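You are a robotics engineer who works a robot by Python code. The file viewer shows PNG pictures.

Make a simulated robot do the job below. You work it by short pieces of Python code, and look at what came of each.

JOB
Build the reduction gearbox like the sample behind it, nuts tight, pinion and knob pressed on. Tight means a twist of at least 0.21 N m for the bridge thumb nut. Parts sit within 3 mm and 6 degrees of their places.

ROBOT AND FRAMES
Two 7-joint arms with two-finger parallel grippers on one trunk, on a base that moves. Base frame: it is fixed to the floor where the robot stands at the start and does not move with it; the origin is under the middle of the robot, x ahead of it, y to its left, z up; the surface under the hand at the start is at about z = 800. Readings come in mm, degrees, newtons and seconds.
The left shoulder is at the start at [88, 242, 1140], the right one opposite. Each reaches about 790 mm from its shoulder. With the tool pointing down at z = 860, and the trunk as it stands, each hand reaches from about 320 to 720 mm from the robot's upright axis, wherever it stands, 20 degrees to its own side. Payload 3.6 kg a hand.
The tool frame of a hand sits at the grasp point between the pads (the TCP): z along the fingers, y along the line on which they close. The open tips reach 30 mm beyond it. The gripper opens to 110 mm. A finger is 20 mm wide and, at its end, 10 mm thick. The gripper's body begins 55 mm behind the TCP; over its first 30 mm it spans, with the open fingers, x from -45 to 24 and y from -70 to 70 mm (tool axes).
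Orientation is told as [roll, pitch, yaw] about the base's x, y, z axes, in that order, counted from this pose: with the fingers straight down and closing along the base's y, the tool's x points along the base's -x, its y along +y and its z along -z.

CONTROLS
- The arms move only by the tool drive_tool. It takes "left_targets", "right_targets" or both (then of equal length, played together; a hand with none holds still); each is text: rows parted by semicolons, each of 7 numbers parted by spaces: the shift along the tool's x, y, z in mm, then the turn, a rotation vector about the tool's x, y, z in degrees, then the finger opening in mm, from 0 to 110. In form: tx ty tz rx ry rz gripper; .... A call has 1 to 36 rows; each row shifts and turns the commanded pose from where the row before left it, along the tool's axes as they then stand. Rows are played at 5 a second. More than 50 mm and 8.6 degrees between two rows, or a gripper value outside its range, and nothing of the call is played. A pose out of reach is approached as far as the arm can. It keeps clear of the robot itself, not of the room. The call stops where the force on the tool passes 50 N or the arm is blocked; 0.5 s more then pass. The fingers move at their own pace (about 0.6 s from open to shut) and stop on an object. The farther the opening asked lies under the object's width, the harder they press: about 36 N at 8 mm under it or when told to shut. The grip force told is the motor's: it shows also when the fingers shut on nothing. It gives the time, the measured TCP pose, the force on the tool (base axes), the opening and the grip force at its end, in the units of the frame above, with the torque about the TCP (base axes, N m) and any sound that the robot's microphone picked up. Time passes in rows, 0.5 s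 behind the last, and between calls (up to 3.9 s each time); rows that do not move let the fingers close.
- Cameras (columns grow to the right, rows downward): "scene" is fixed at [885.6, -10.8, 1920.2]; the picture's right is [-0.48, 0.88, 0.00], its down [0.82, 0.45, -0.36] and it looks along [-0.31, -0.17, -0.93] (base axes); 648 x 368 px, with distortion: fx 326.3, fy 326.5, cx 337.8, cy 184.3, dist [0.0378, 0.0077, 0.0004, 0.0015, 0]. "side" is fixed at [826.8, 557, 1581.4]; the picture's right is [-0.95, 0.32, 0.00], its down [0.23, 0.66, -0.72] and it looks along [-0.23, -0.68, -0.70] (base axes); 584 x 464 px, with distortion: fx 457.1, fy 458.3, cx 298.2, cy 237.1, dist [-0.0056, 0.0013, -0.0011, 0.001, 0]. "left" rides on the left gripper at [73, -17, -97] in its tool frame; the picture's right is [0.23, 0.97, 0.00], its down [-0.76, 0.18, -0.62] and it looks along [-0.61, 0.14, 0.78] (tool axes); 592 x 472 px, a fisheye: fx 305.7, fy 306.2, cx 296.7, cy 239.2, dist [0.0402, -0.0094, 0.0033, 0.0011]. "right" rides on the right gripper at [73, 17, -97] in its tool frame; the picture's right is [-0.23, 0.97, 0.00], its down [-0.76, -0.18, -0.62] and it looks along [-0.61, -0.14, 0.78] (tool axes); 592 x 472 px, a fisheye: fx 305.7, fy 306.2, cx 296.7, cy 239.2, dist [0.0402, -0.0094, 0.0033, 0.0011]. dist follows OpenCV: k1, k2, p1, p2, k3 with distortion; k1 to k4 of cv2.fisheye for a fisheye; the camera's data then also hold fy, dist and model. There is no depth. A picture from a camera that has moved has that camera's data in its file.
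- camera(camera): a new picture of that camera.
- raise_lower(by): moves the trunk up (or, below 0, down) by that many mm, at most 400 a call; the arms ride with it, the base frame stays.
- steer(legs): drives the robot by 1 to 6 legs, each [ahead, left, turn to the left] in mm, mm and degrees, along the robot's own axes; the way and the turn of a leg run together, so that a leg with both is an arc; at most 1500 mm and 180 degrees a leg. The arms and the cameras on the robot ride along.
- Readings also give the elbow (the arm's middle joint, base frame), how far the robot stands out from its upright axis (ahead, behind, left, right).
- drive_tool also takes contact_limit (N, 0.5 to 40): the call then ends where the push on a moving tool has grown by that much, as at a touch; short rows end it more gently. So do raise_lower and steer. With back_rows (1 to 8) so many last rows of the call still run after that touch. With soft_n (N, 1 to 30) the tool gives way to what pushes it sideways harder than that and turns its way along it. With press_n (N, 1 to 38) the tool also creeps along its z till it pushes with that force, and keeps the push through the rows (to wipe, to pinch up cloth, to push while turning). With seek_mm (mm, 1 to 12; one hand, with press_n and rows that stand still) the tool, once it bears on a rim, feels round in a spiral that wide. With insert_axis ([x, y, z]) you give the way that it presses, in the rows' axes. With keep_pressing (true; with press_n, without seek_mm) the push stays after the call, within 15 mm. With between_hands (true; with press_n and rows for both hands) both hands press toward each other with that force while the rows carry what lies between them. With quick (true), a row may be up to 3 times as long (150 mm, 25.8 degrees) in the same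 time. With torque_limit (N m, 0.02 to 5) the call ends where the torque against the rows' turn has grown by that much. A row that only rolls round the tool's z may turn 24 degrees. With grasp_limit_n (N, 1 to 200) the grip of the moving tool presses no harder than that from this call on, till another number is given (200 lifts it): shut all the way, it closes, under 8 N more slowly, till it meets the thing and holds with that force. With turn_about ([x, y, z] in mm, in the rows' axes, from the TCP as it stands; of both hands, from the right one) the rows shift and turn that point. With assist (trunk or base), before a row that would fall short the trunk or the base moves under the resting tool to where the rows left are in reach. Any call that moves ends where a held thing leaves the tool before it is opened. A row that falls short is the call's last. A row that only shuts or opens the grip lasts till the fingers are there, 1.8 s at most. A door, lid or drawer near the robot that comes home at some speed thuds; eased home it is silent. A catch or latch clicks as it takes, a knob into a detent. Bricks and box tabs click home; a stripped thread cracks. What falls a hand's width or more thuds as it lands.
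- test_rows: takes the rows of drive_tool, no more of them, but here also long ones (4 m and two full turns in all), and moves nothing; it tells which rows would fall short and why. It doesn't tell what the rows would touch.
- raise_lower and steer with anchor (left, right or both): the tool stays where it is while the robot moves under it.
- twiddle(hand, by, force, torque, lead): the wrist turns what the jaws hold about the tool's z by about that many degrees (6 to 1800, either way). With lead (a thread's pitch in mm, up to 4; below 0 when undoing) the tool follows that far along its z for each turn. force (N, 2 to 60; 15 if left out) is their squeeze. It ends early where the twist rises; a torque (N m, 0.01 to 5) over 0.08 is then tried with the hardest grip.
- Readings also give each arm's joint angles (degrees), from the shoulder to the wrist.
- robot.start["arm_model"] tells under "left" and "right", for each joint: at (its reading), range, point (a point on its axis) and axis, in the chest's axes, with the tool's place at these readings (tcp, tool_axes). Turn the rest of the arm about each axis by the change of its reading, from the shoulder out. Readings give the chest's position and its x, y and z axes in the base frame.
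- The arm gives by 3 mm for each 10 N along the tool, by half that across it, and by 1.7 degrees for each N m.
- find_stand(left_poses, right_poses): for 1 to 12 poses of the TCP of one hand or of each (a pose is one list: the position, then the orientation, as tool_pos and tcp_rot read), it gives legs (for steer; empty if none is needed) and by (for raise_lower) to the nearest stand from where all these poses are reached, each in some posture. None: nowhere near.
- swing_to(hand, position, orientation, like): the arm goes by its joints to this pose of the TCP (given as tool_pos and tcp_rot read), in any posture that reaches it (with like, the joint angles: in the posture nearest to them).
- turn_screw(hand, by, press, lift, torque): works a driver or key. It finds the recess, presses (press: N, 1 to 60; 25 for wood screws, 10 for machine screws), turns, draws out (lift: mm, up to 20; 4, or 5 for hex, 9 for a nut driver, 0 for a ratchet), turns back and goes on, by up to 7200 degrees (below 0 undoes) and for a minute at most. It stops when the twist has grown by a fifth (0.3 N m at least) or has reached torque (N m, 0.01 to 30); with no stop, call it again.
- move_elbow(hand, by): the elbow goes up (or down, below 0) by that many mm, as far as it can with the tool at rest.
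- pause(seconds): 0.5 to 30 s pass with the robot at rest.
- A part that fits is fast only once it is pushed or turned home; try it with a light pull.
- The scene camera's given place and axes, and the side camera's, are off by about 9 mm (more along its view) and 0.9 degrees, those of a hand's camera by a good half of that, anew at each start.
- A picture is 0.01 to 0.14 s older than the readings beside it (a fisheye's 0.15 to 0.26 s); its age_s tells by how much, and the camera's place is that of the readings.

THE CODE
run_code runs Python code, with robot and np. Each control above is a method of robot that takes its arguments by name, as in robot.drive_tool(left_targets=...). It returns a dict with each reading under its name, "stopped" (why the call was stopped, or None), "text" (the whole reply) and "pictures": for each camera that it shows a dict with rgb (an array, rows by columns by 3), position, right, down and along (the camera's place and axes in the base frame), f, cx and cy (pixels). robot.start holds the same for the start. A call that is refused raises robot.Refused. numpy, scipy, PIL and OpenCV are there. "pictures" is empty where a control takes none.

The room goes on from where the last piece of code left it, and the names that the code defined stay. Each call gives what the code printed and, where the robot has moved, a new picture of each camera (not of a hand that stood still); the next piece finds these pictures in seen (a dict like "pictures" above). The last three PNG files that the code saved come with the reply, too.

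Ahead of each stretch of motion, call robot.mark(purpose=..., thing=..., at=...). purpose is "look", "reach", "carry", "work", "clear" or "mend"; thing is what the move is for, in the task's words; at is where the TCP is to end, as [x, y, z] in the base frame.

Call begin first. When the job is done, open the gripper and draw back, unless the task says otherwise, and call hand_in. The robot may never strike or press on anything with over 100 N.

Request:
begin()

```text
The code runs in /workdir/runs/start0.
t: 0.0
left_tool_pos: [407.6, 57.9, 1158.0]
left_tcp_rot: [0.1, 0.1, 0.1]
left_wrist_force: [0.7, 0.1, 0.3]
left_torque: [0.01, 0.02, -0.02]
left_opening: 109.6
left_grasp_force: 0.0
left_joint angles: [144.1, 21.9, -102.0, 102.0, 163.9, -106.6, 108.9]
left_elbow: [312.9, 332.9, 1340.5]
right_tool_pos: [263.5, -551.4, 1110.0]
right_tcp_rot: [0.0, -0.1, 0.0]
right_wrist_force: [-0.2, -0.3, -0.1]
right_torque: [-0.03, -0.01, 0.02]
right_opening: 109.9
right_grasp_force: 0.0
right_joint angles: [114.8, 5.7, 68.3, 110.5, 22.5, 130.0, 11.7]
right_elbow: [385.5, -297.8, 1223.6]
trunk travel left (down, up): [-256.0, 507.0]
robot x, y, heading: [0.3, 5.6, -0.0]
stands out: [463.0, 274.0, 393.0, 622.0]
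chest position: [69.2, -0.4, 1143.8]
chest axes: [[0.9818, 0.0, -0.1899], [0.0, 1.0, 0.0001], [0.1899, -0.0001, 0.9818]]
at 0 s; pictures: scene, right, left, side
```

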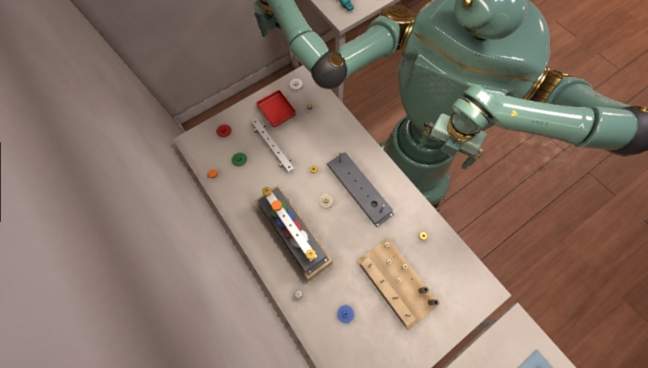

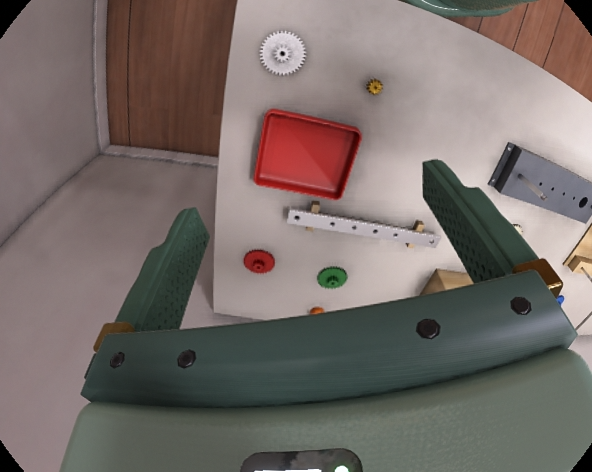

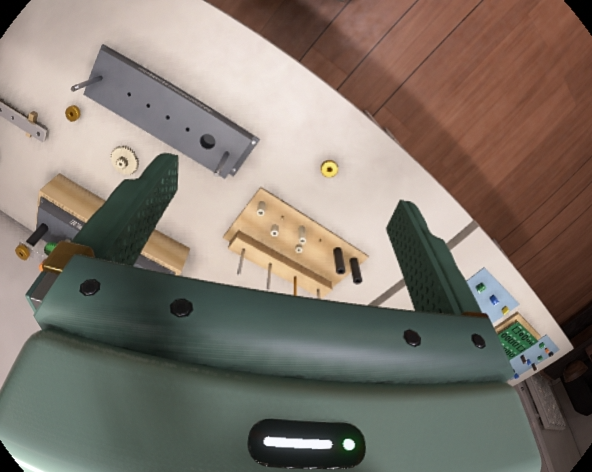

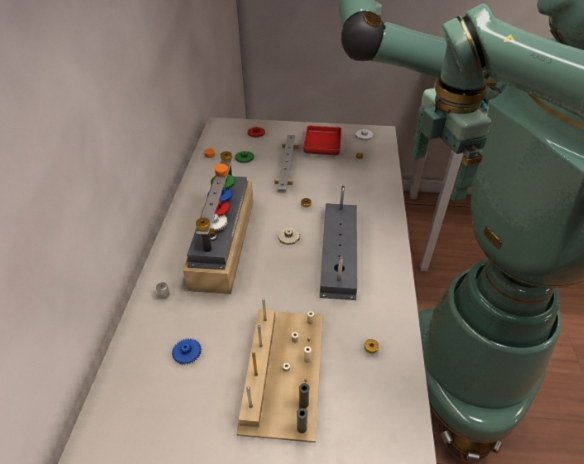

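```python
import cv2, json
from PIL import Image
S=robot.start
print(S.keys())
for k,p in S['pictures'].items():
    print(k,{a:(b if a!='rgb' else b.shape) for a,b in p.items()})
print(S['arm_model'])
def crop(p,x0,y0,x1,y1,s,name):
    im=p['rgb'] if isinstance(p,dict) else p
    c=cv2.resize(np.ascontiguousarray(im[y0:y1,x0:x1]),None,fx=s,fy=s,interpolation=cv2.INTER_CUBIC)
    Image.fromarray(c).save(name)
P=S['pictures']
crop(P['scene'],180,60,460,340,4,'a.png')
crop(P['side'],140,110,400,450,4,'b.png')
crop(P['left'],0,30,400,330,3,'c.png')
```

```text
dict_keys(['stopped', 'text', 't', 'left_tool_pos', 'left_tcp_rot', 'left_wrist_force', 'left_torque', 'left_opening', 'left_grasp_force', 'left_joint angles', 'left_elbow', 'right_tool_pos', 'right_tcp_rot', 'right_wrist_force', 'right_torque', 'right_opening', 'right_grasp_force', 'right_joint angles', 'right_elbow', 'trunk travel left (down, up)', 'robot x, y, heading', 'stands out', 'chest position', 'chest axes', 'pictures', 'arm_model'])
scene {'position': array([ 885.6,  -10.8, 1920.2]), 'right': array([-0.482 ,  0.8762,  0.    ]), 'down': array([ 0.8188,  0.4504, -0.356 ]), 'along': array([-0.312 , -0.1716, -0.9345]), 'f': 326.3, 'cx': 337.8, 'cy': 184.3, 'fy': 326.5, 'dist': array([0.0378, 0.0077, 0.0004, 0.0015, 0.    ]), 'model': 'radial', 'age_s': 0.09, 'rgb': (368, 648, 3)}
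right {'position': array([ 190.8, -534.6, 1207. ]), 'right': array([ 2.266e-01,  9.739e-01, -9.000e-04]), 'down': array([ 0.7626, -0.1769,  0.6222]), 'along': array([ 0.6059, -0.1417, -0.7828]), 'f': 305.7, 'cx': 296.7, 'cy': 239.2, 'fy': 306.2, 'dist': array([ 0.0402, -0.0094,  0.0033,  0.0011]), 'model': 'fisheye', 'age_s': 0.217, 'rgb': (472, 592, 3)}
left {'position': array([ 335.3,   41.3, 1256.3]), 'right': array([-2.311e-01,  9.729e-01, -6.000e-04]), 'down': array([0.7614, 0.1813, 0.6225]), 'along': array([ 0.6057,  0.1434, -0.7826]), 'f': 305.7, 'cx': 296.7, 'cy': 239.2, 'fy': 306.2, 'dist': array([ 0.0402, -0.0094,  0.0033,  0.0011]), 'model': 'fisheye', 'age_s': 0.219, 'rgb': (472, 592, 3)}
side {'position': array([ 826.8,  557. , 1581.4]), 'right': array([-0.9459,  0.3245,  0.    ]), 'down': array([ 0.2265,  0.6603, -0.7161]), 'along': array([-0.2324, -0.6773, -0.698 ]), 'f': 457.1, 'cx': 298.2, 'cy': 237.1, 'fy': 458.3, 'dist': array([-0.0056,  0.0013, -0.0011,  0.001 ,  0.    ]), 'model': 'radial', 'age_s': 0.084, 'rgb': (464, 584, 3)}
{'left': {'at': [144.09, 21.9, -101.97, 101.99, 163.86, -106.62, 108.94], 'range': [[-66.0, 170.0], [-23.0, 147.0], [-147.0, 147.0], [2.0, 144.0], [-164.0, 164.0], [-164.0, 164.0], [-172.0, 172.0]], 'point': [[19.3, 173.8, 0.2], [19.3, 241.9, 0.1], [70.2, 276.8, 70.5], [200.1, 331.8, 239.8], [242.0, 247.9, 263.6], [293.0, 58.9, 266.4], [303.4, 58.9, 212.4]], 'axis': [[0.0, -1.0, 0.0001], [-0.8103, 0.0001, 0.5861], [-0.5438, -0.373, -0.7518], [0.7473, 0.1923, -0.636], [-0.2605, 0.9654, -0.0142], [-0.8991, 0.2804, 0.3362], [-0.1889, 0.0004, 0.982]], 'slides': [False, False, False, False, False, False, False], 'tcp': [328.9, 58.8, 79.8], 'tool_axes': [[-0.982, -0.001, -0.1889], [-0.0009, 1.0, -0.0006], [0.1889, -0.0004, -0.982]]},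 'right': {'at': [114.75, 5.75, 68.32, 110.45, 22.49, 130.03, 11.7], 'range': [[-66.0, 170.0], [-23.0, 147.0], [-147.0, 147.0], [2.0, 144.0], [-164.0, 164.0], [-164.0, 164.0], [-172.0, 172.0]], 'point': [[19.3, -173.5, 0.2], [19.3, -241.6, 0.2], [103.9, -250.9, 39.2], [294.2, -299.8, 139.0], [266.7, -388.5, 165.6], [160.9, -551.3, 191.4], [171.4, -551.3, 137.4]], 'axis': [[0.0, -1.0, 0.0001], [0.4192, -0.0001, -0.9079], [0.9033, -0.1001, 0.4171], [0.3559, -0.3677, -0.8591], [-0.54, -0.8313, 0.132], [0.2673, -0.848, -0.4576], [0.19, -0.0002, -0.9818]], 'slides': [False, False, False, False, False, False, False], 'tcp': [197.0, -551.4, 4.9], 'tool_axes': [[-0.9818, 0.0, -0.19], [0.0, 1.0, -0.0002], [0.19, -0.0002, -0.9818]]}}
at 0 s; pictures: a.png, b.png, c.png
```

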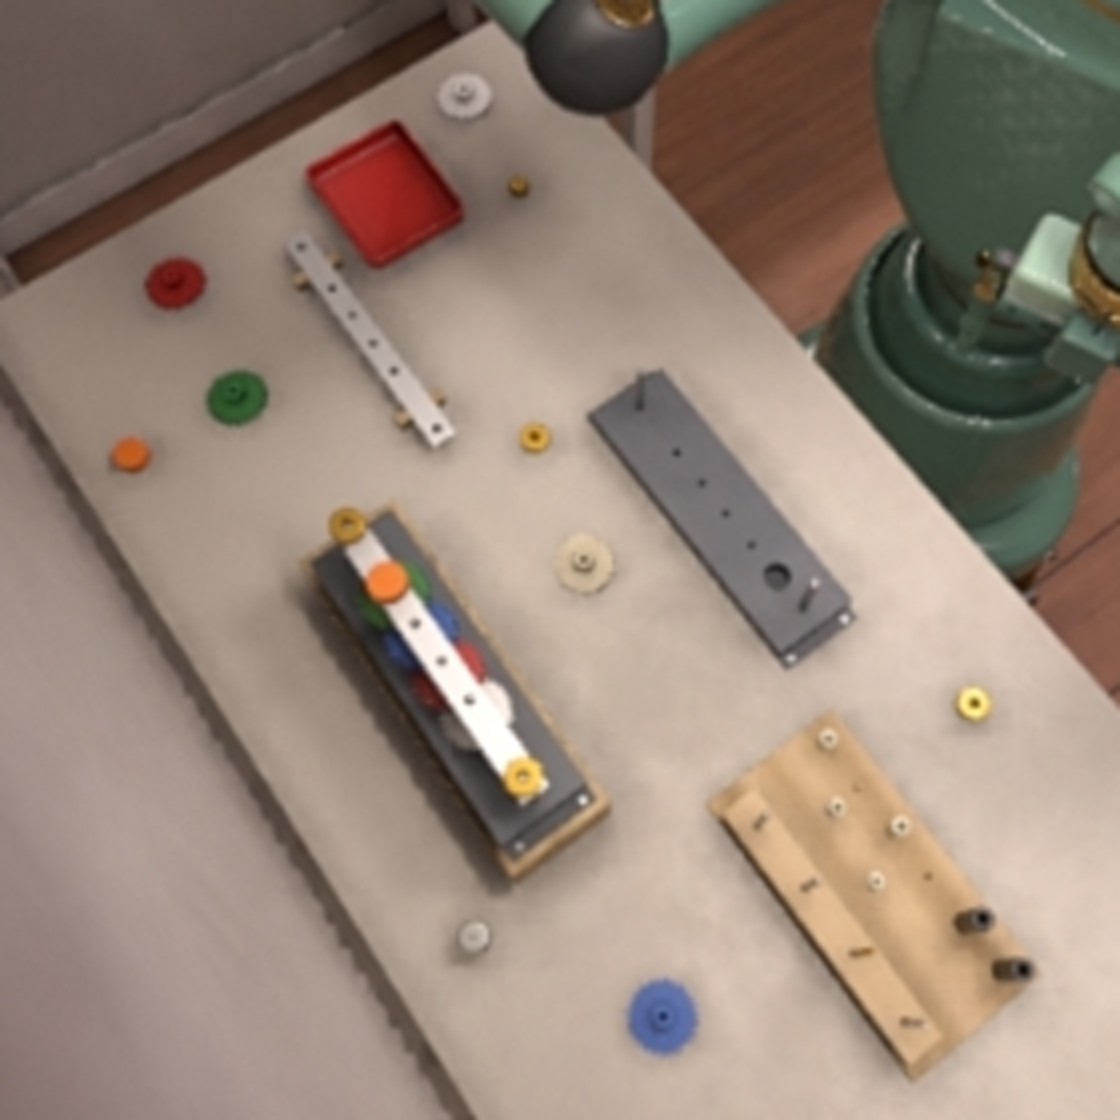

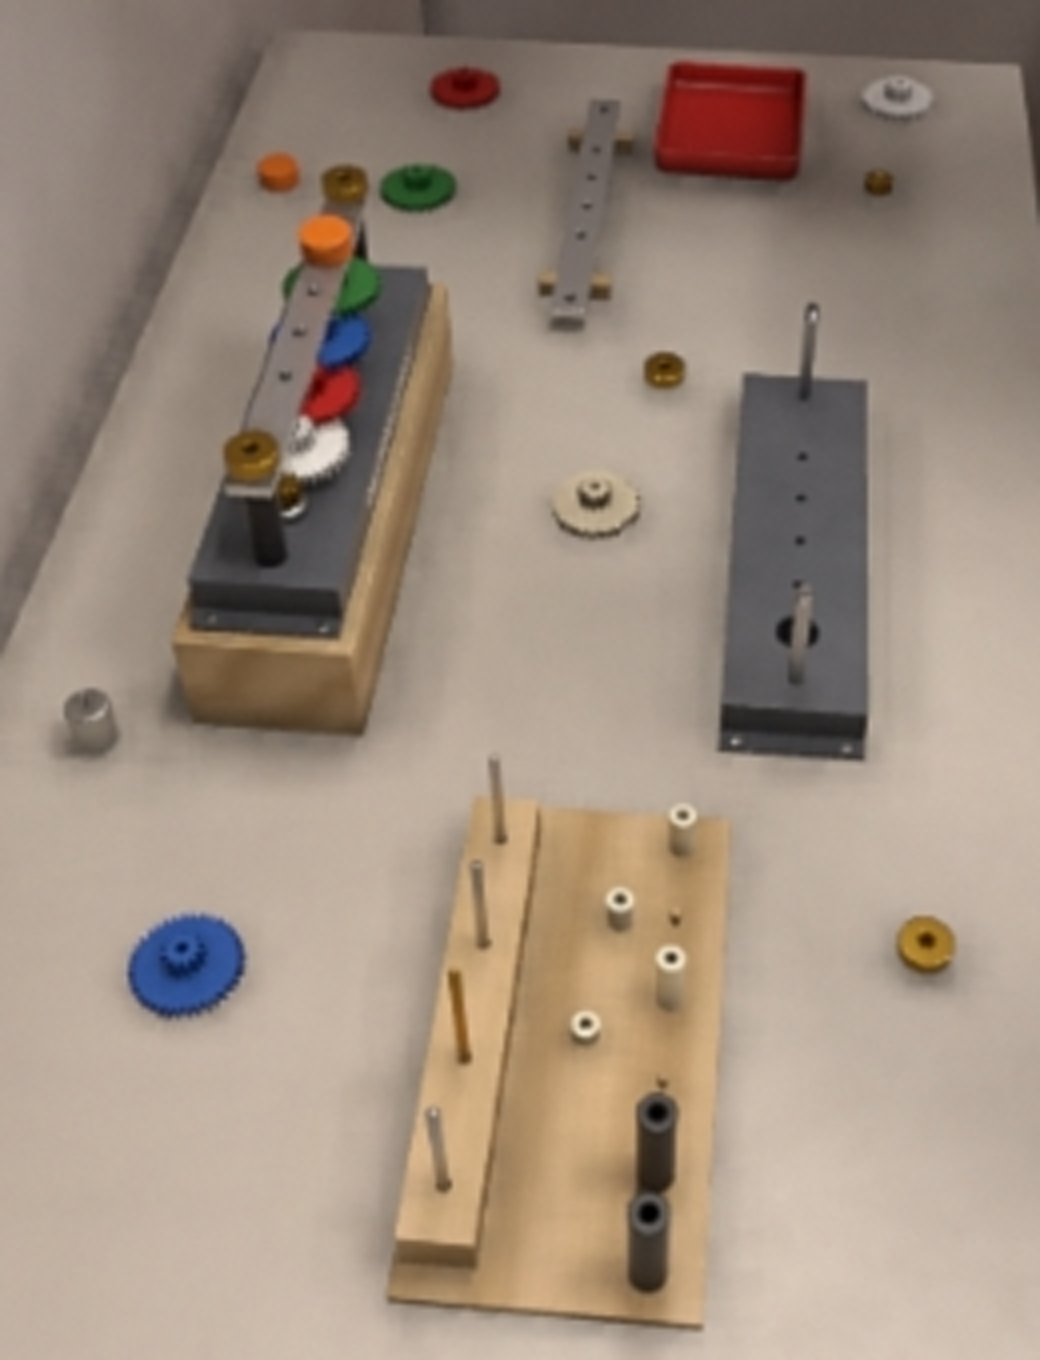

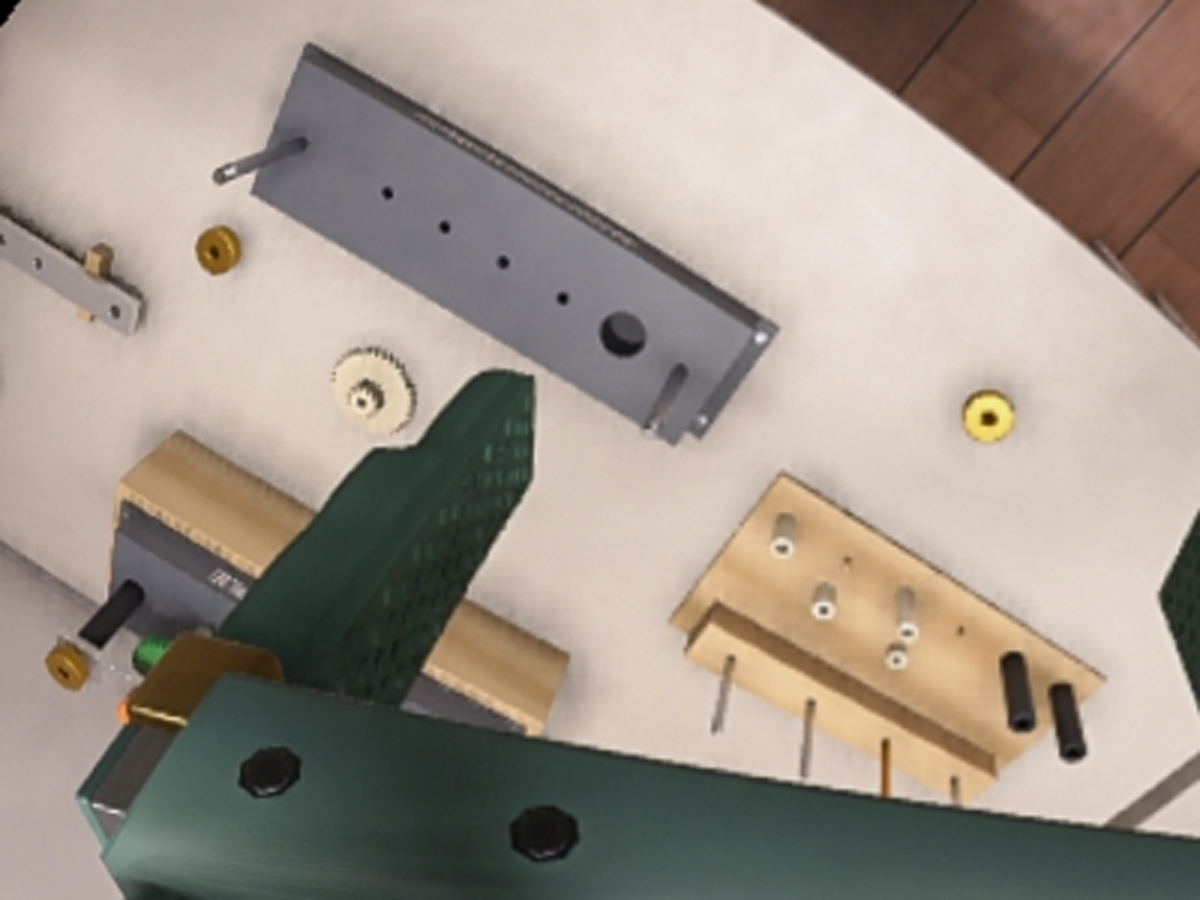

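```python
from scipy.spatial.transform import Rotation as Rot
from scipy.optimize import least_squares
def KD(p):
    K=np.array([[p['f'],0,p['cx']],[0,p.get('fy',p['f']),p['cy']],[0,0,1.]])
    return K,np.array(p['dist'],float)
def Rc(p): return np.array([p['right'],p['down'],p['along']]).T
def ray(p,u,v):
    K,D=KD(p); pt=np.array([[[u,v]]],float)
    if p['model']=='fisheye': n=cv2.fisheye.undistortPoints(pt,K,D[:4].reshape(4,1))[0,0]
    else: n=cv2.undistortPoints(pt,K,D)[0,0]
    d=Rc(p)@np.array([n[0],n[1],1.]); return d/np.linalg.norm(d)
def proj(p,X):
    X=np.atleast_2d(np.array(X,float)); K,D=KD(p)
    c=(X-p['position'])@Rc(p)
    if p['model']=='fisheye':
        r=np.hypot(c[:,0],c[:,1]); th=np.arctan2(r,c[:,2])
        td=th*(1+D[0]*th**2+D[1]*th**4+D[2]*th**6+D[3]*th**8)
        s=td/np.maximum(r,1e-9)
        return np.stack([K[0,0]*c[:,0]*s+K[0,2],K[1,1]*c[:,1]*s+K[1,2]],1)
    return cv2.projectPoints(c.reshape(-1,1,3),np.zeros(3),np.zeros(3),K,D)[0][:,0]
def onz(p,u,v,z):
    d=ray(p,u,v); t=(z-p['position'][2])/d[2]; return p['position']+t*d
def tri(obs):
    A=np.zeros((3,3));b=np.zeros(3)
    for p,u,v in obs:
        d=ray(p,u,v);M=np.eye(3)-np.outer(d,d);A+=M;b+=M@p['position']
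    X=np.linalg.solve(A,b)
    return X,[np.round(proj(p,X)[0]-[u,v],1) for p,u,v in obs]
def avg(cam,n=6):
    ims=[];p=None
    for i in range(n):
        p=robot.camera(camera=cam)['pictures'][cam]; ims.append(p['rgb'].astype(float))
    q=dict(p); q['rgb']=np.clip(np.mean(ims,0)+.5,0,255).astype(np.uint8); return q
np.set_printoptions(precision=1,suppress=True,linewidth=150)
A0={c:avg(c,6) for c in ['scene','side','left','right']}
print(robot.camera(camera='side')['text'])
crop(A0['side'],170,140,270,300,8,'a.png')
crop(A0['scene'],245,175,345,285,10,'b.png')
crop(A0['right'],230,20,592,330,3,'c.png')
```

```text
taken
at 0 s; pictures: a.png, b.png, c.png
```

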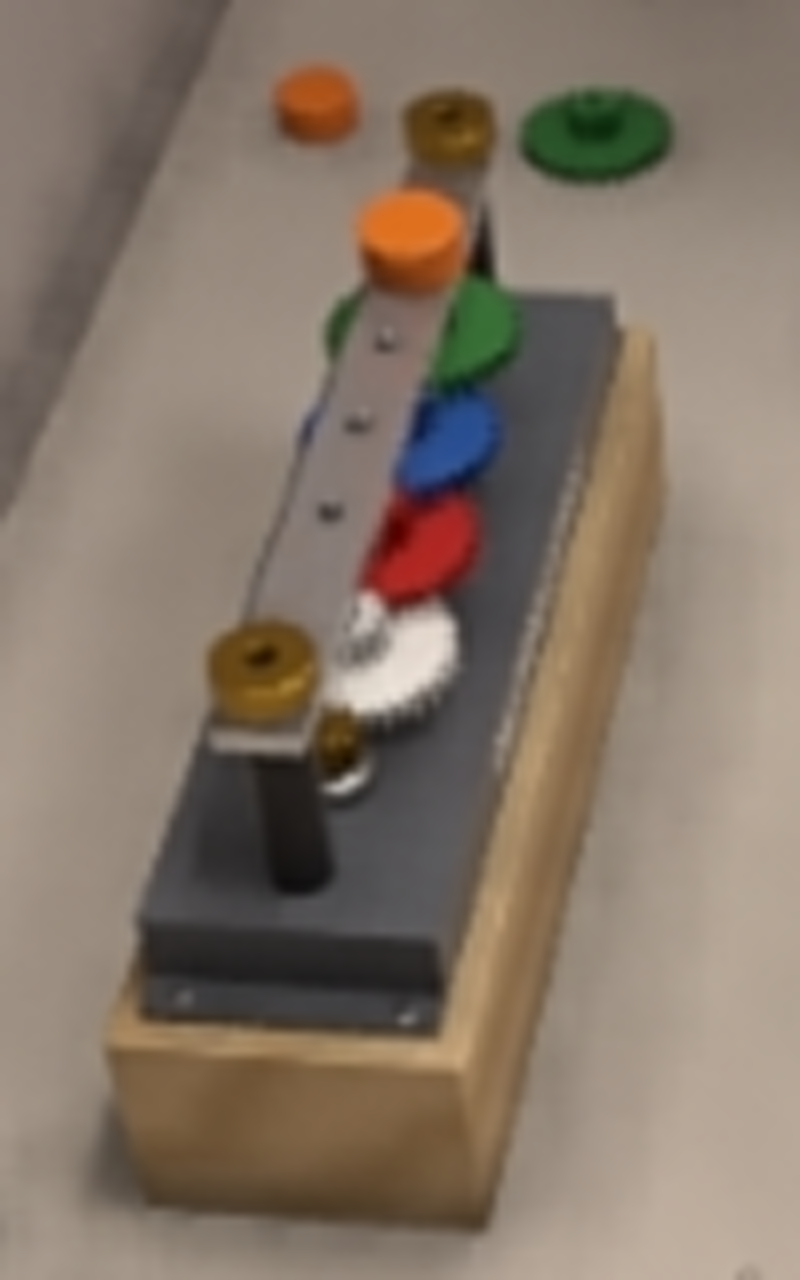

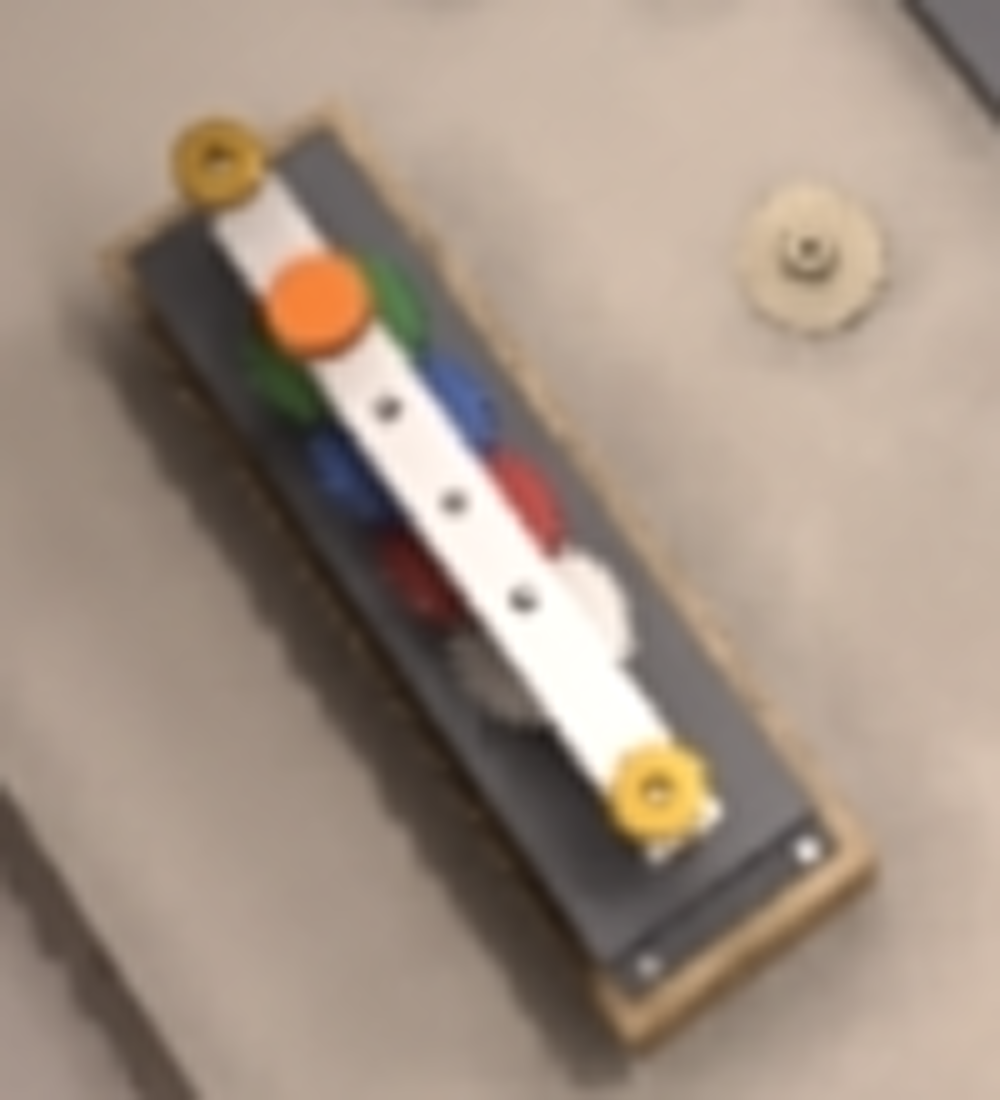

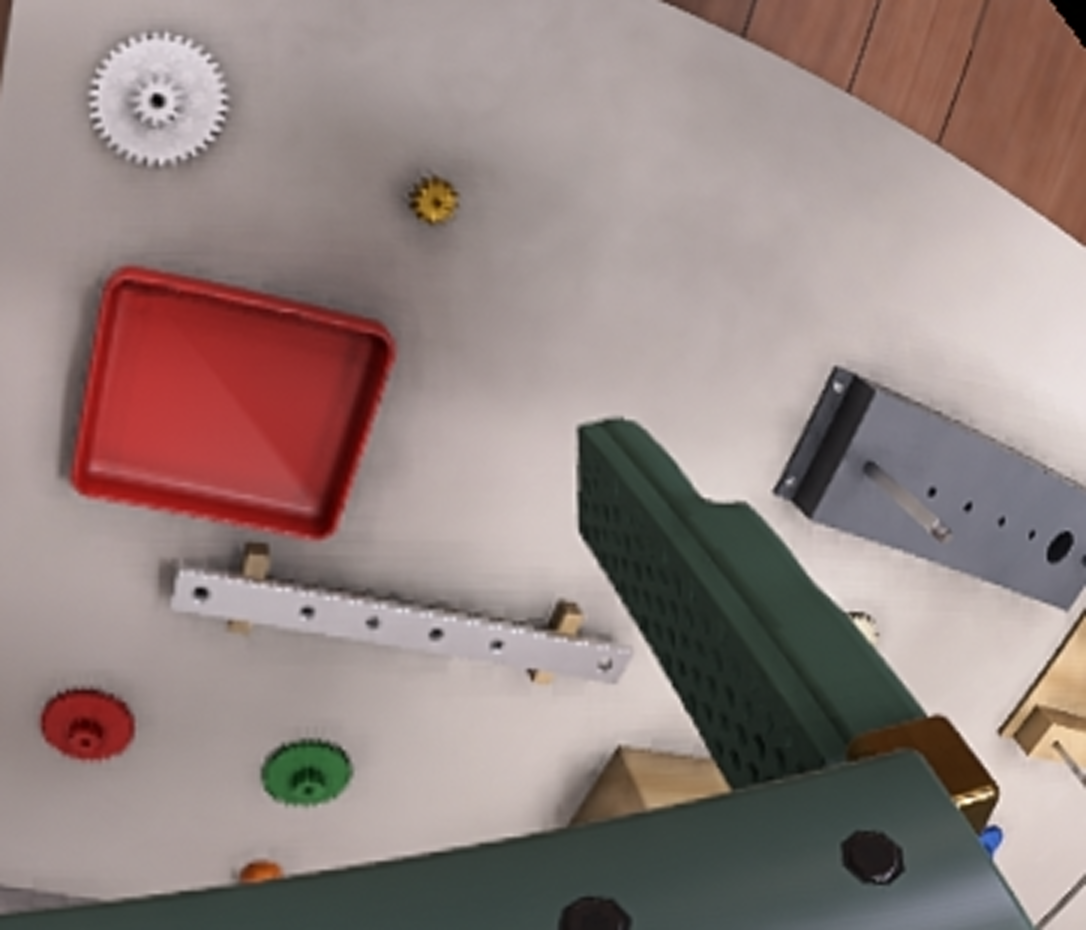

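```python
CAL={c:np.zeros(6) for c in ['scene','side','left','right']}
for c in A0: A0[c]['cam']=c
def fix(p,cal=None):
    cal=CAL[p['cam']] if cal is None else cal
    R=Rc(p); U,_,Vt=np.linalg.svd(R); R=U@Vt
    q=dict(p); q['position']=p['position']+R@cal[:3]
    R2=R@Rot.from_rotvec(np.radians(cal[3:])).as_matrix()
    q['right'],q['down'],q['along']=R2[:,0],R2[:,1],R2[:,2]; return q
PIC={c+'0':A0[c] for c in A0}
OBS=[]
def add(pic,x0,y0,s,d,sig=0.5):
    for k,(X,Y) in d.items(): OBS.append((pic,k,x0+(X+.5)/s-.5,y0+(Y+.5)/s-.5,sig))
add('scene0',180,60,4,dict(white=(464,92),pinion=(519,184),red=(174,277),green=(236,392),knob=(130,453),nut1=(535,436),cream=(584,560),h4=(676,452),h3=(702,483),h2=(726,513),h1=(751,545),hm=(777,575),sBb=(639,408),sBt=(641,375),sAb=(805,608),sAt=(814,583),nut2=(973,703),motor=(474,935),blue=(662,1016),sp1=(827,738),sp2=(837,806),sp3=(901,825),sp4=(876,881),po1=(982,918),po2=(1021,969),bB=(301,246),b4=(332,288),b3=(352,315),b2=(373,344),b1=(394,371),bA=(436,428),Snut_A=(523,776),Snut_B=(347,524),Sknob=(387,581),S3=(415,623),S2=(442,661),S1=(469,699)))
add('side0',140,110,4,dict(white=(898,85),pinion=(878,178),red=(464,75),green=(417,172),knob=(278,165),nut1=(664,365),cream=(595,487),h4=(802,457),h3=(801,498),h2=(800,540),h1=(797,584),hm=(797,631),sBt=(812,308),sBb=(805,397),sAt=(805,588),sAb=(796,682),nut2=(927,940),motor=(89,703),blue=(182,948),sp1=(683,815),sp2=(620,899),sp3=(671,958),sp4=(585,1024),po1=(657,1111),po2=(649,1213),bB=(604,109),b4=(596,149),b3=(591,177),b2=(587,206),b1=(581,236),bA=(570,298),r1t=(494,760),r2t=(476,863),r3t=(454,971),r1b=(501,840),r2b=(484,944),r3b=(464,1058),r4b=(444,1186),r4t=(433,1110),Snut_A=(251,449),Snut_B=(345,179),Sknob=(326,233),S3=(313,289),S2=(299,331),S1=(285,376)))
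add('left0',0,30,3,dict(nut1=(214,252),cream=(362,401),h4=(387,192),h3=(445,227),h2=(503,262),h1=(563,298),hm=(622,334),sBb=(303,144),sBt=(220,177),sAb=(681,369),sAt=(650,431),nut2=(989,418),sp1=(782,548),sp2=(823,608),sp3=(907,631),sp4=(897,660),po1=(1021,724),po2=(1073,753),r1b=(730,658),r1t=(715,732),r2b=(811,702),r2t=(804,777),r3b=(886,741),r4b=(954,779),bA=(115,312),b1=(38,263),Snut_B=(64,671)))
add('right0',230,20,3,dict(white=(157,100),pinion=(436,203),bB=(201,594),b4=(307,612),b3=(373,622),b2=(436,634),b1=(497,645),bA=(604,664),red=(85,740),green=(308,789),h4=(932,492),h3=(968,507),h2=(1002,521),h1=(1032,534),hm=(1060,547),sBb=(869,467),sBt=(942,534)))
add('scene0',180,60,4,dict(r1t=(765,817),r1b=(754,826),r2t=(816,882),r2b=(802,888),r3t=(871,952),r3b=(850,953),r4t=(922,1023),r4b=(902,1021)),sig=1)
PT={}
def BA(verbose=True,extra=None):
    global PT
    names=sorted({o[1] for o in OBS if sum(1 for q in OBS if q[1]==o[1])>=2})
    cams=list(CAL)
    X0=[tri([(fix(PIC[o[0]]),o[2],o[3]) for o in OBS if o[1]==n])[0] for n in names]
    idx={n:i for i,n in enumerate(names)}
    byp={}
    for o in OBS:
        if o[1] in idx: byp.setdefault(o[0],[]).append(o)
    def res(x,det=False):
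        cal=x[:24].reshape(4,6); X=x[24:].reshape(-1,3); r=[];dd=[]
        for pn,os in byp.items():
            p=fix(PIC[pn],cal[cams.index(PIC[pn]['cam'])])
            e=proj(p,X[[idx[o[1]] for o in os]])-np.array([o[2:4] for o in os])
            r.append((e/np.array([o[4] for o in os])[:,None]).ravel())
            if det: dd+=[(pn,o[1],ee) for o,ee in zip(os,e)]
        for i,c in enumerate(cams):
            s=(6,0.6) if c in('scene','side') else (3,0.35)
            r.append(cal[i,:3]/s[0]); r.append(cal[i,3:]/s[1])
        if extra: r.append(extra({n:X[i] for n,i in idx.items()}))
        return dd if det else np.concatenate(r)
    x0=np.concatenate([np.concatenate([CAL[c] for c in cams]),np.ravel(X0)])
    s=least_squares(res,x0,loss='soft_l1',f_scale=2.,x_scale='jac')
    for i,c in enumerate(cams): CAL[c]=s.x[6*i:6*i+6]
    PT={n:s.x[24:].reshape(-1,3)[i] for n,i in idx.items()}
    if verbose:
        for c in cams: print(c,np.round(CAL[c],2).tolist())
        for n in names: print(n,PT[n])
    print([(a,b,np.round(e,1).tolist()) for a,b,e in res(s.x,True) if np.hypot(*e)>1.0])
BA()
```

```text
scene [7.44, -1.17, 10.63, -0.17, 0.34, -0.65]
side [-2.81, -2.53, -4.3, -0.1, 0.4, 0.22]
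left [1.68, 0.94, -1.55, -0.04, -0.25, 0.23]
right [-2.24, 0.85, 2.28, 0.08, -0.28, -0.25]
S1 [ 757.  -202.1  960.3]
S2 [ 742.6 -234.   962.5]
S3 [ 727.9 -266.8  963.3]
Sknob [ 712.2 -299.2  975.3]
Snut_A [ 786.  -137.1  973. ]
Snut_B [ 689.6 -350.1  973.8]
b1 [ 513.4 -450.5  822.9]
b2 [ 498.6 -483.4  822.9]
b3 [ 483.6 -516.2  823.1]
b4 [ 469.1 -548.8  823.7]
bA [ 542.5 -387.   821.9]
bB [ 446.1 -599.3  823.9]
blue [874.5  29.5 817.4]
cream [ 583.7 -209.4  818. ]
green [ 602.  -568.2  820.6]
h1 [502.4 -86.7 826.5]
h2 [ 487.5 -119.3  827.1]
h3 [ 473.1 -151.8  826.7]
h4 [ 458.1 -184.8  827.2]
hm [516.6 -54.3 826.6]
knob [ 697.  -614.2  818.8]
motor [ 895.6 -127.   831.8]
nut1 [ 503.  -307.4  814.8]
nut2 [529.8 141.  811.1]
pinion [ 279.1 -459.4  813.8]
po1 [694.9 206.6 863.5]
po2 [713.  247.1 862.8]
r1b [713.   27.4 828.9]
r1t [713.1  27.6 893.6]
r2b [737.5  82.7 829.4]
r2t [737.   82.6 895. ]
r3b [762.2 137.1 828.8]
r3t [762.2 138.1 903.9]
r4b [787.  192.1 829.3]
r4t [786.3 191.6 894.8]
red [ 532.7 -688.2  820.4]
sAb [530.9 -21.9 824.8]
sAt [530.5 -22.2 897.4]
sBb [ 435.8 -234.8  827.4]
sBt [ 435.4 -235.9  896.6]
sp1 [622.6  46.3 833.1]
sp2 [666.3  77.1 823.5]
sp3 [658.2 126.5 841.2]
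sp4 [702.6 131.2 815.1]
white [ 214.2 -563.1  818.5]
[]
at 0 s; pictures: none, as the robot has not moved
```

```python
d=PT['sAb']-PT['sBb']; TH=np.degrees(np.arctan2(d[1],d[0]))-90; print(TH)
d=PT['bA']-PT['bB']; print(np.degrees(np.arctan2(d[1],d[0]))-90)
d=PT['r4b']-PT['r1b']; print(np.degrees(np.arctan2(d[1],d[0]))-90)
TH=-24.1
Vv=np.array([np.cos(np.radians(TH)),np.sin(np.radians(TH)),0]); Uu=np.array([-Vv[1],Vv[0],0]); Zz=np.array([0,0,1.])
def L(X): X=np.array(X,float); return np.array([X@Vv,X@Uu,X[2]])
def W(v,u,z): return v*Vv+u*Uu+z*Zz
for n in PT: print(n,L(PT[n]))
sc=fix(A0['scene']); sd=fix(A0['side'])
for uv in [(303,66),(511,296),(172,141),(432,367),(316,367)]: print(uv,L(onz(sc,*uv,800)))
for uv in [(395,126),(437,463),(209,119),(60,463)]: print(uv,L(onz(sd,*uv,800)))
crop(A0['side'],380,150,584,464,3,'a.png')
crop(A0['scene'],280,0,540,260,4,'b.png')
def pose(n,z,yaw): return [float(PT[n][0]),float(PT[n][1]),z,0,0,yaw]
yl=TH-90; yr=TH+90
r=robot.find_stand(left_poses=[pose('motor',850,TH),pose('blue',835,TH),pose('hm',870,yl),pose('h4',860,yl),pose('h4',980,yl),pose('r4t',900,yl),pose('nut2',835,yl)],right_poses=[pose('knob',835,TH),pose('red',835,TH),pose('white',835,TH),pose('pinion',835,TH),pose('hm',865,yr),pose('h4',865,yr),pose('h4',960,yr)])
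print(r['text'])
```

```text
-24.070378768563188
-24.417872212665884
-24.209302996482293
S1 [773.5 124.7 960.3]
S2 [773.5  89.6 962.5]
S3 [773.4  53.6 963.3]
Sknob [772.3  17.7 975.3]
Snut_A [773.5 195.9 973. ]
Snut_B [772.5 -38.  973.8]
b1 [ 652.6 -201.5  822.9]
b2 [ 652.5 -237.7  822.9]
b3 [ 652.2 -273.7  823.1]
b4 [ 652.3 -309.4  823.7]
bA [ 653.2 -131.8  821.9]
bB [ 651.9 -364.9  823.9]
blue [786.3 384.  817.4]
cream [618.3  47.2 818. ]
green [ 781.5 -272.8  820.6]
h1 [494.  126.  826.5]
h2 [493.7  90.2 827.1]
h3 [493.8  54.6 826.7]
h4 [493.6  18.3 827.2]
hm [493.7 161.4 826.6]
knob [ 887.  -276.   818.8]
motor [869.4 249.8 831.8]
nut1 [584.7 -75.2 814.8]
nut2 [426.  345.1 811.1]
pinion [ 442.4 -305.4  813.8]
po1 [549.9 472.3 863.5]
po2 [549.9 516.7 862.8]
r1b [639.6 316.1 828.9]
r1t [639.6 316.3 893.6]
r2b [639.4 376.6 829.4]
r2t [639.1 376.3 895. ]
r3b [639.8 436.4 828.8]
r3t [639.3 437.3 903.9]
r4b [640.  496.7 829.3]
r4t [639.6 496.  894.8]
red [ 767.3 -410.7  820.4]
sAb [493.5 196.8 824.8]
sAt [493.3 196.4 897.4]
sBb [493.7 -36.4 827.4]
sBt [493.8 -37.5 896.6]
sp1 [549.4 296.5 833.1]
sp2 [576.8 342.5 823.5]
sp3 [549.2 384.3 841.2]
sp4 [587.8 406.6 815.1]
white [ 425.4 -426.5  818.5]
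(303, 66) [ 347.4 -489.4  800. ]
(511, 296) [328.  654.6 800. ]
(172, 141) [ 945.3 -489.7  800. ]
(432, 367) [666.1 652.9 800. ]
(316, 367) [943.5 448.8 800. ]
(395, 126) [ 321.7 -496.8  800. ]
(437, 463) [324.5 553.8 800. ]
(209, 119) [ 937.6 -488.6  800. ]
(60, 463) [940.1 606.1 800. ]
legs: None
by: None
at 0 s; pictures: scene, side, a.png, b.png
```

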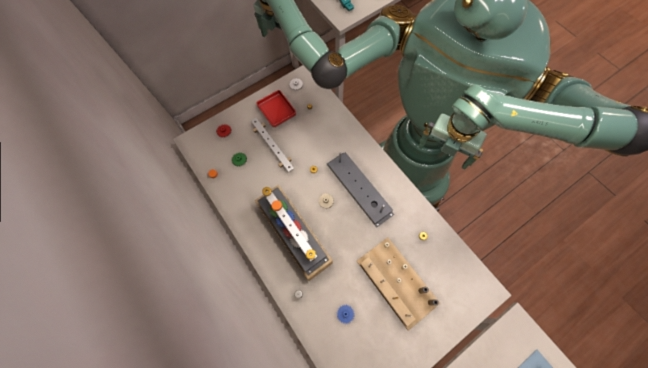

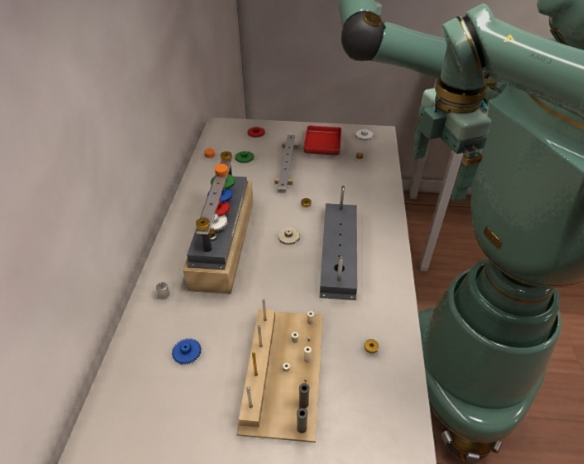

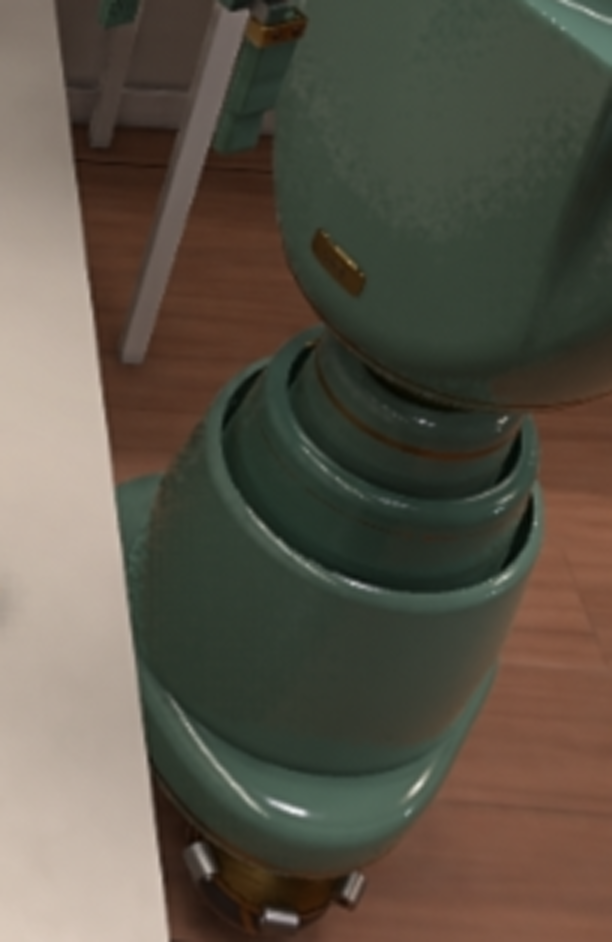

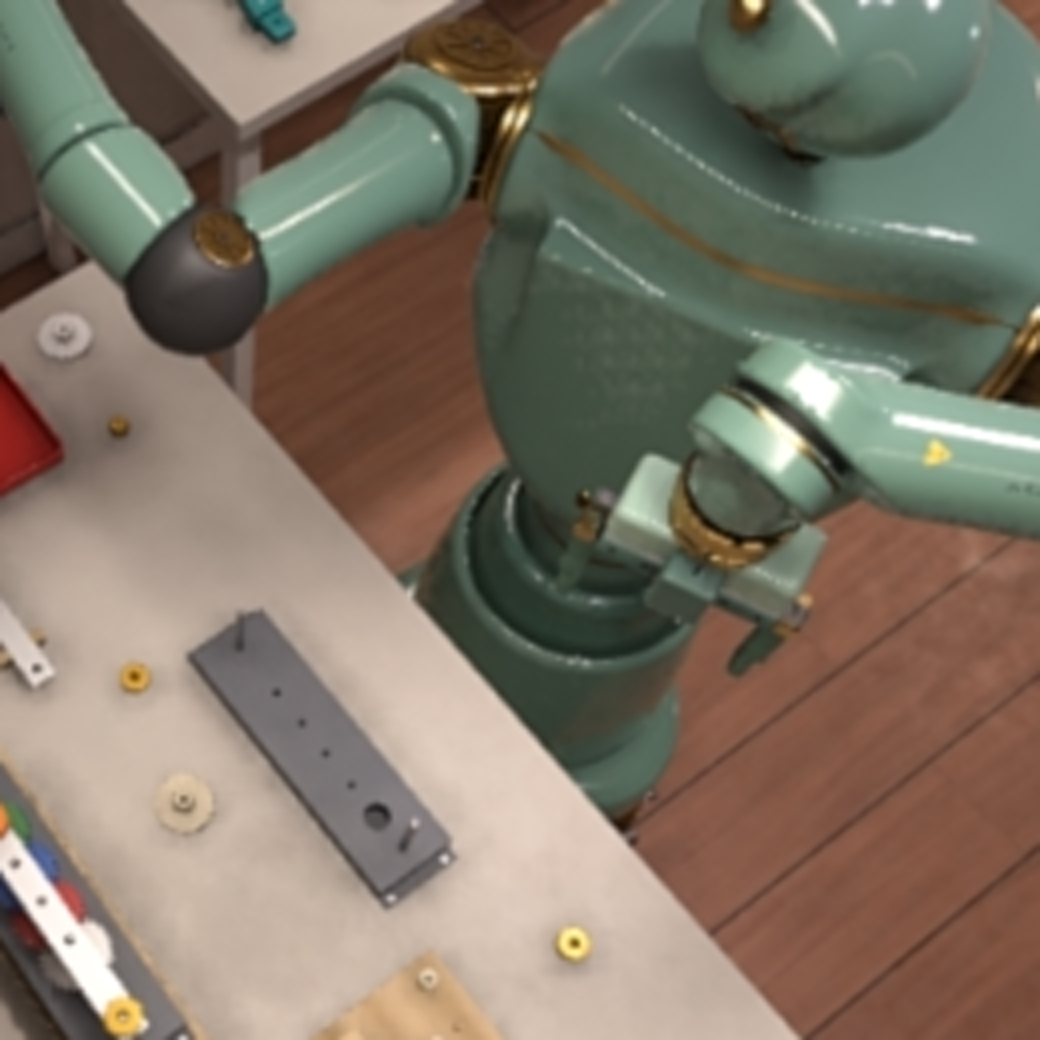

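```python
AM=S['arm_model']
def FK(h,q):
    m=AM[h]; T=np.eye(4); pts=[]
    for i in range(7):
        a=np.array(m['axis'][i]);a=a/np.linalg.norm(a);p=np.array(m['point'][i])
        pts.append(T[:3,:3]@p+T[:3,3])
        R=Rot.from_rotvec(a*np.radians(q[i]-m['at'][i])).as_matrix()
        M=np.eye(4);M[:3,:3]=R;M[:3,3]=p-R@p; T=T@M
    return T[:3,:3]@np.array(m['tcp'])+T[:3,3], T[:3,:3]@np.array(m['tool_axes']).T, np.array(pts)
R0=np.diag([-1.,1,-1])
def RT(rpy): return Rot.from_euler('xyz',rpy,degrees=True).as_matrix()@R0
def RPY(R): return Rot.from_matrix(R@R0.T).as_euler('xyz',degrees=True)
cp=np.array(S['chest position']);ca=np.array(S['chest axes']).T
for h in ['left','right']:
    p,R,pts=FK(h,AM[h]['at']); print(cp+ca@p,RPY(ca@R),cp+ca@pts[3])
def tp(s,L_=None,R_=None):
    kw={}
    if L_: kw['left_poses']=L_
    if R_: kw['right_poses']=R_
    r=robot.find_stand(**kw); print(s,r['text'].replace('\n',' '))
tp('motor',[pose('motor',850,TH)])
tp('motor+hm',[pose('motor',850,TH),pose('hm',870,yl)])
tp('motor+hm+blue',[pose('motor',850,TH),pose('hm',870,yl),pose('blue',835,TH),pose('h4',860,yl),pose('r4t',900,yl)])
tp('knob',None,[pose('knob',835,TH)])
tp('knob+',None,[pose('knob',835,TH),pose('red',835,TH),pose('white',835,TH),pose('hm',865,yr),pose('h4',865,yr)])
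tp('red+',None,[pose('red',835,TH),pose('white',835,TH),pose('hm',865,yr),pose('h4',865,yr)])
tp('both',[pose('motor',850,TH),pose('hm',870,yl),pose('blue',835,TH),pose('h4',860,yl),pose('r4t',900,yl)],[pose('red',835,TH),pose('white',835,TH),pose('hm',865,yr),pose('h4',865,yr)])
```

```text
[ 407.3   58.4 1159.7] [-0.   0.1  0.1] [ 311.2  331.4 1341.3]
[ 263.5 -551.8 1111.1] [-0. -0.  0.] [ 384.4 -300.2 1224.4]
motor legs: [[225.0, 0.0, 0.0], [0.0, 0.0, -60.0]] by: 0.0
motor+hm legs: [[300.0, 150.0, 0.0], [0.0, 0.0, -60.0]] by: 0.0
motor+hm+blue legs: [[225.0, 0.0, 0.0], [0.0, 0.0, -30.0]] by: 0.0
knob legs: [[150.0, -150.0, 0.0], [0.0, 0.0, 15.0]] by: 0.0
knob+ legs: [[150.0, -150.0, 0.0], [0.0, 0.0, 15.0]] by: 0.0
red+ legs: [[150.0, -75.0, 0.0]] by: 0.0
both legs: [[225.0, 0.0, 0.0], [0.0, 0.0, -30.0]] by: 0.0
at 0 s; pictures: scene, side
```

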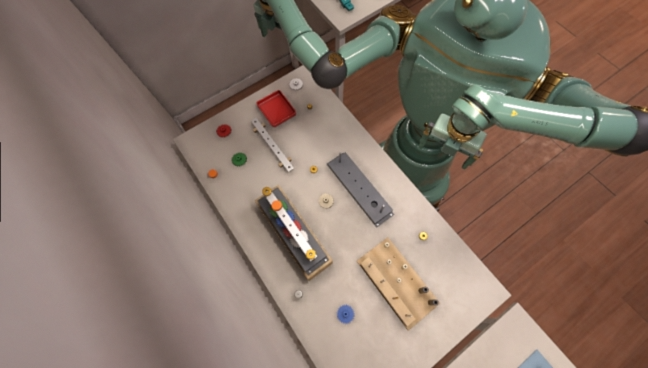

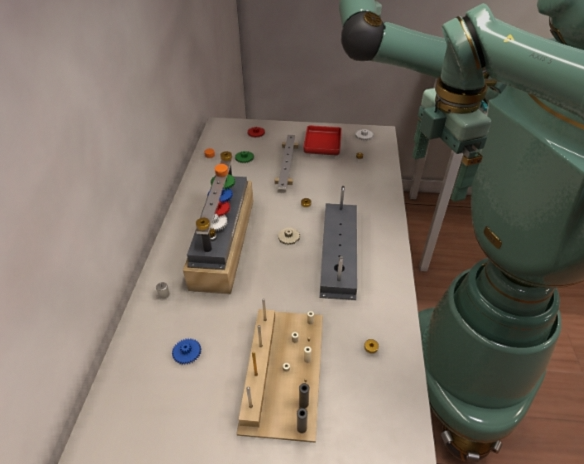

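```python
def overlay(p,x0,y0,x1,y1,s,curves,name,pts=None):
    c=cv2.resize(np.ascontiguousarray(p['rgb'][y0:y1,x0:x1]),None,fx=s,fy=s,interpolation=cv2.INTER_CUBIC)
    for cu,col in curves:
        uv=(proj(p,cu)-[x0,y0]+.5)*s-.5
        if len(uv)==1: cv2.circle(c,tuple(np.round(uv[0]*16).astype(int).tolist()),32,col,-1,cv2.LINE_AA,4)
        else: cv2.polylines(c,[np.round(uv*16).astype(np.int32)],False,col,1,cv2.LINE_AA,4)
    if name: Image.fromarray(c).save(name)
    return c
def circ(c,r,n=48):
    a=np.linspace(0,2*np.pi,n+1); return np.array(c,float)+np.stack([r*np.cos(a),r*np.sin(a),0*a],1)
cur=[(circ([0,5.6,z],r),col) for z,r,col in [(787,70,(255,0,0)),(650,100,(255,255,0)),(550,130,(0,255,255)),(450,140,(255,0,255)),(150,250,(255,255,255)),(900,120,(0,0,255))]]
overlay(sd,380,100,584,464,3,cur,'a.png'); overlay(sc,340,0,560,230,4,cur,'b.png');
```

```text
at 0 s; pictures: a.png, b.png
```

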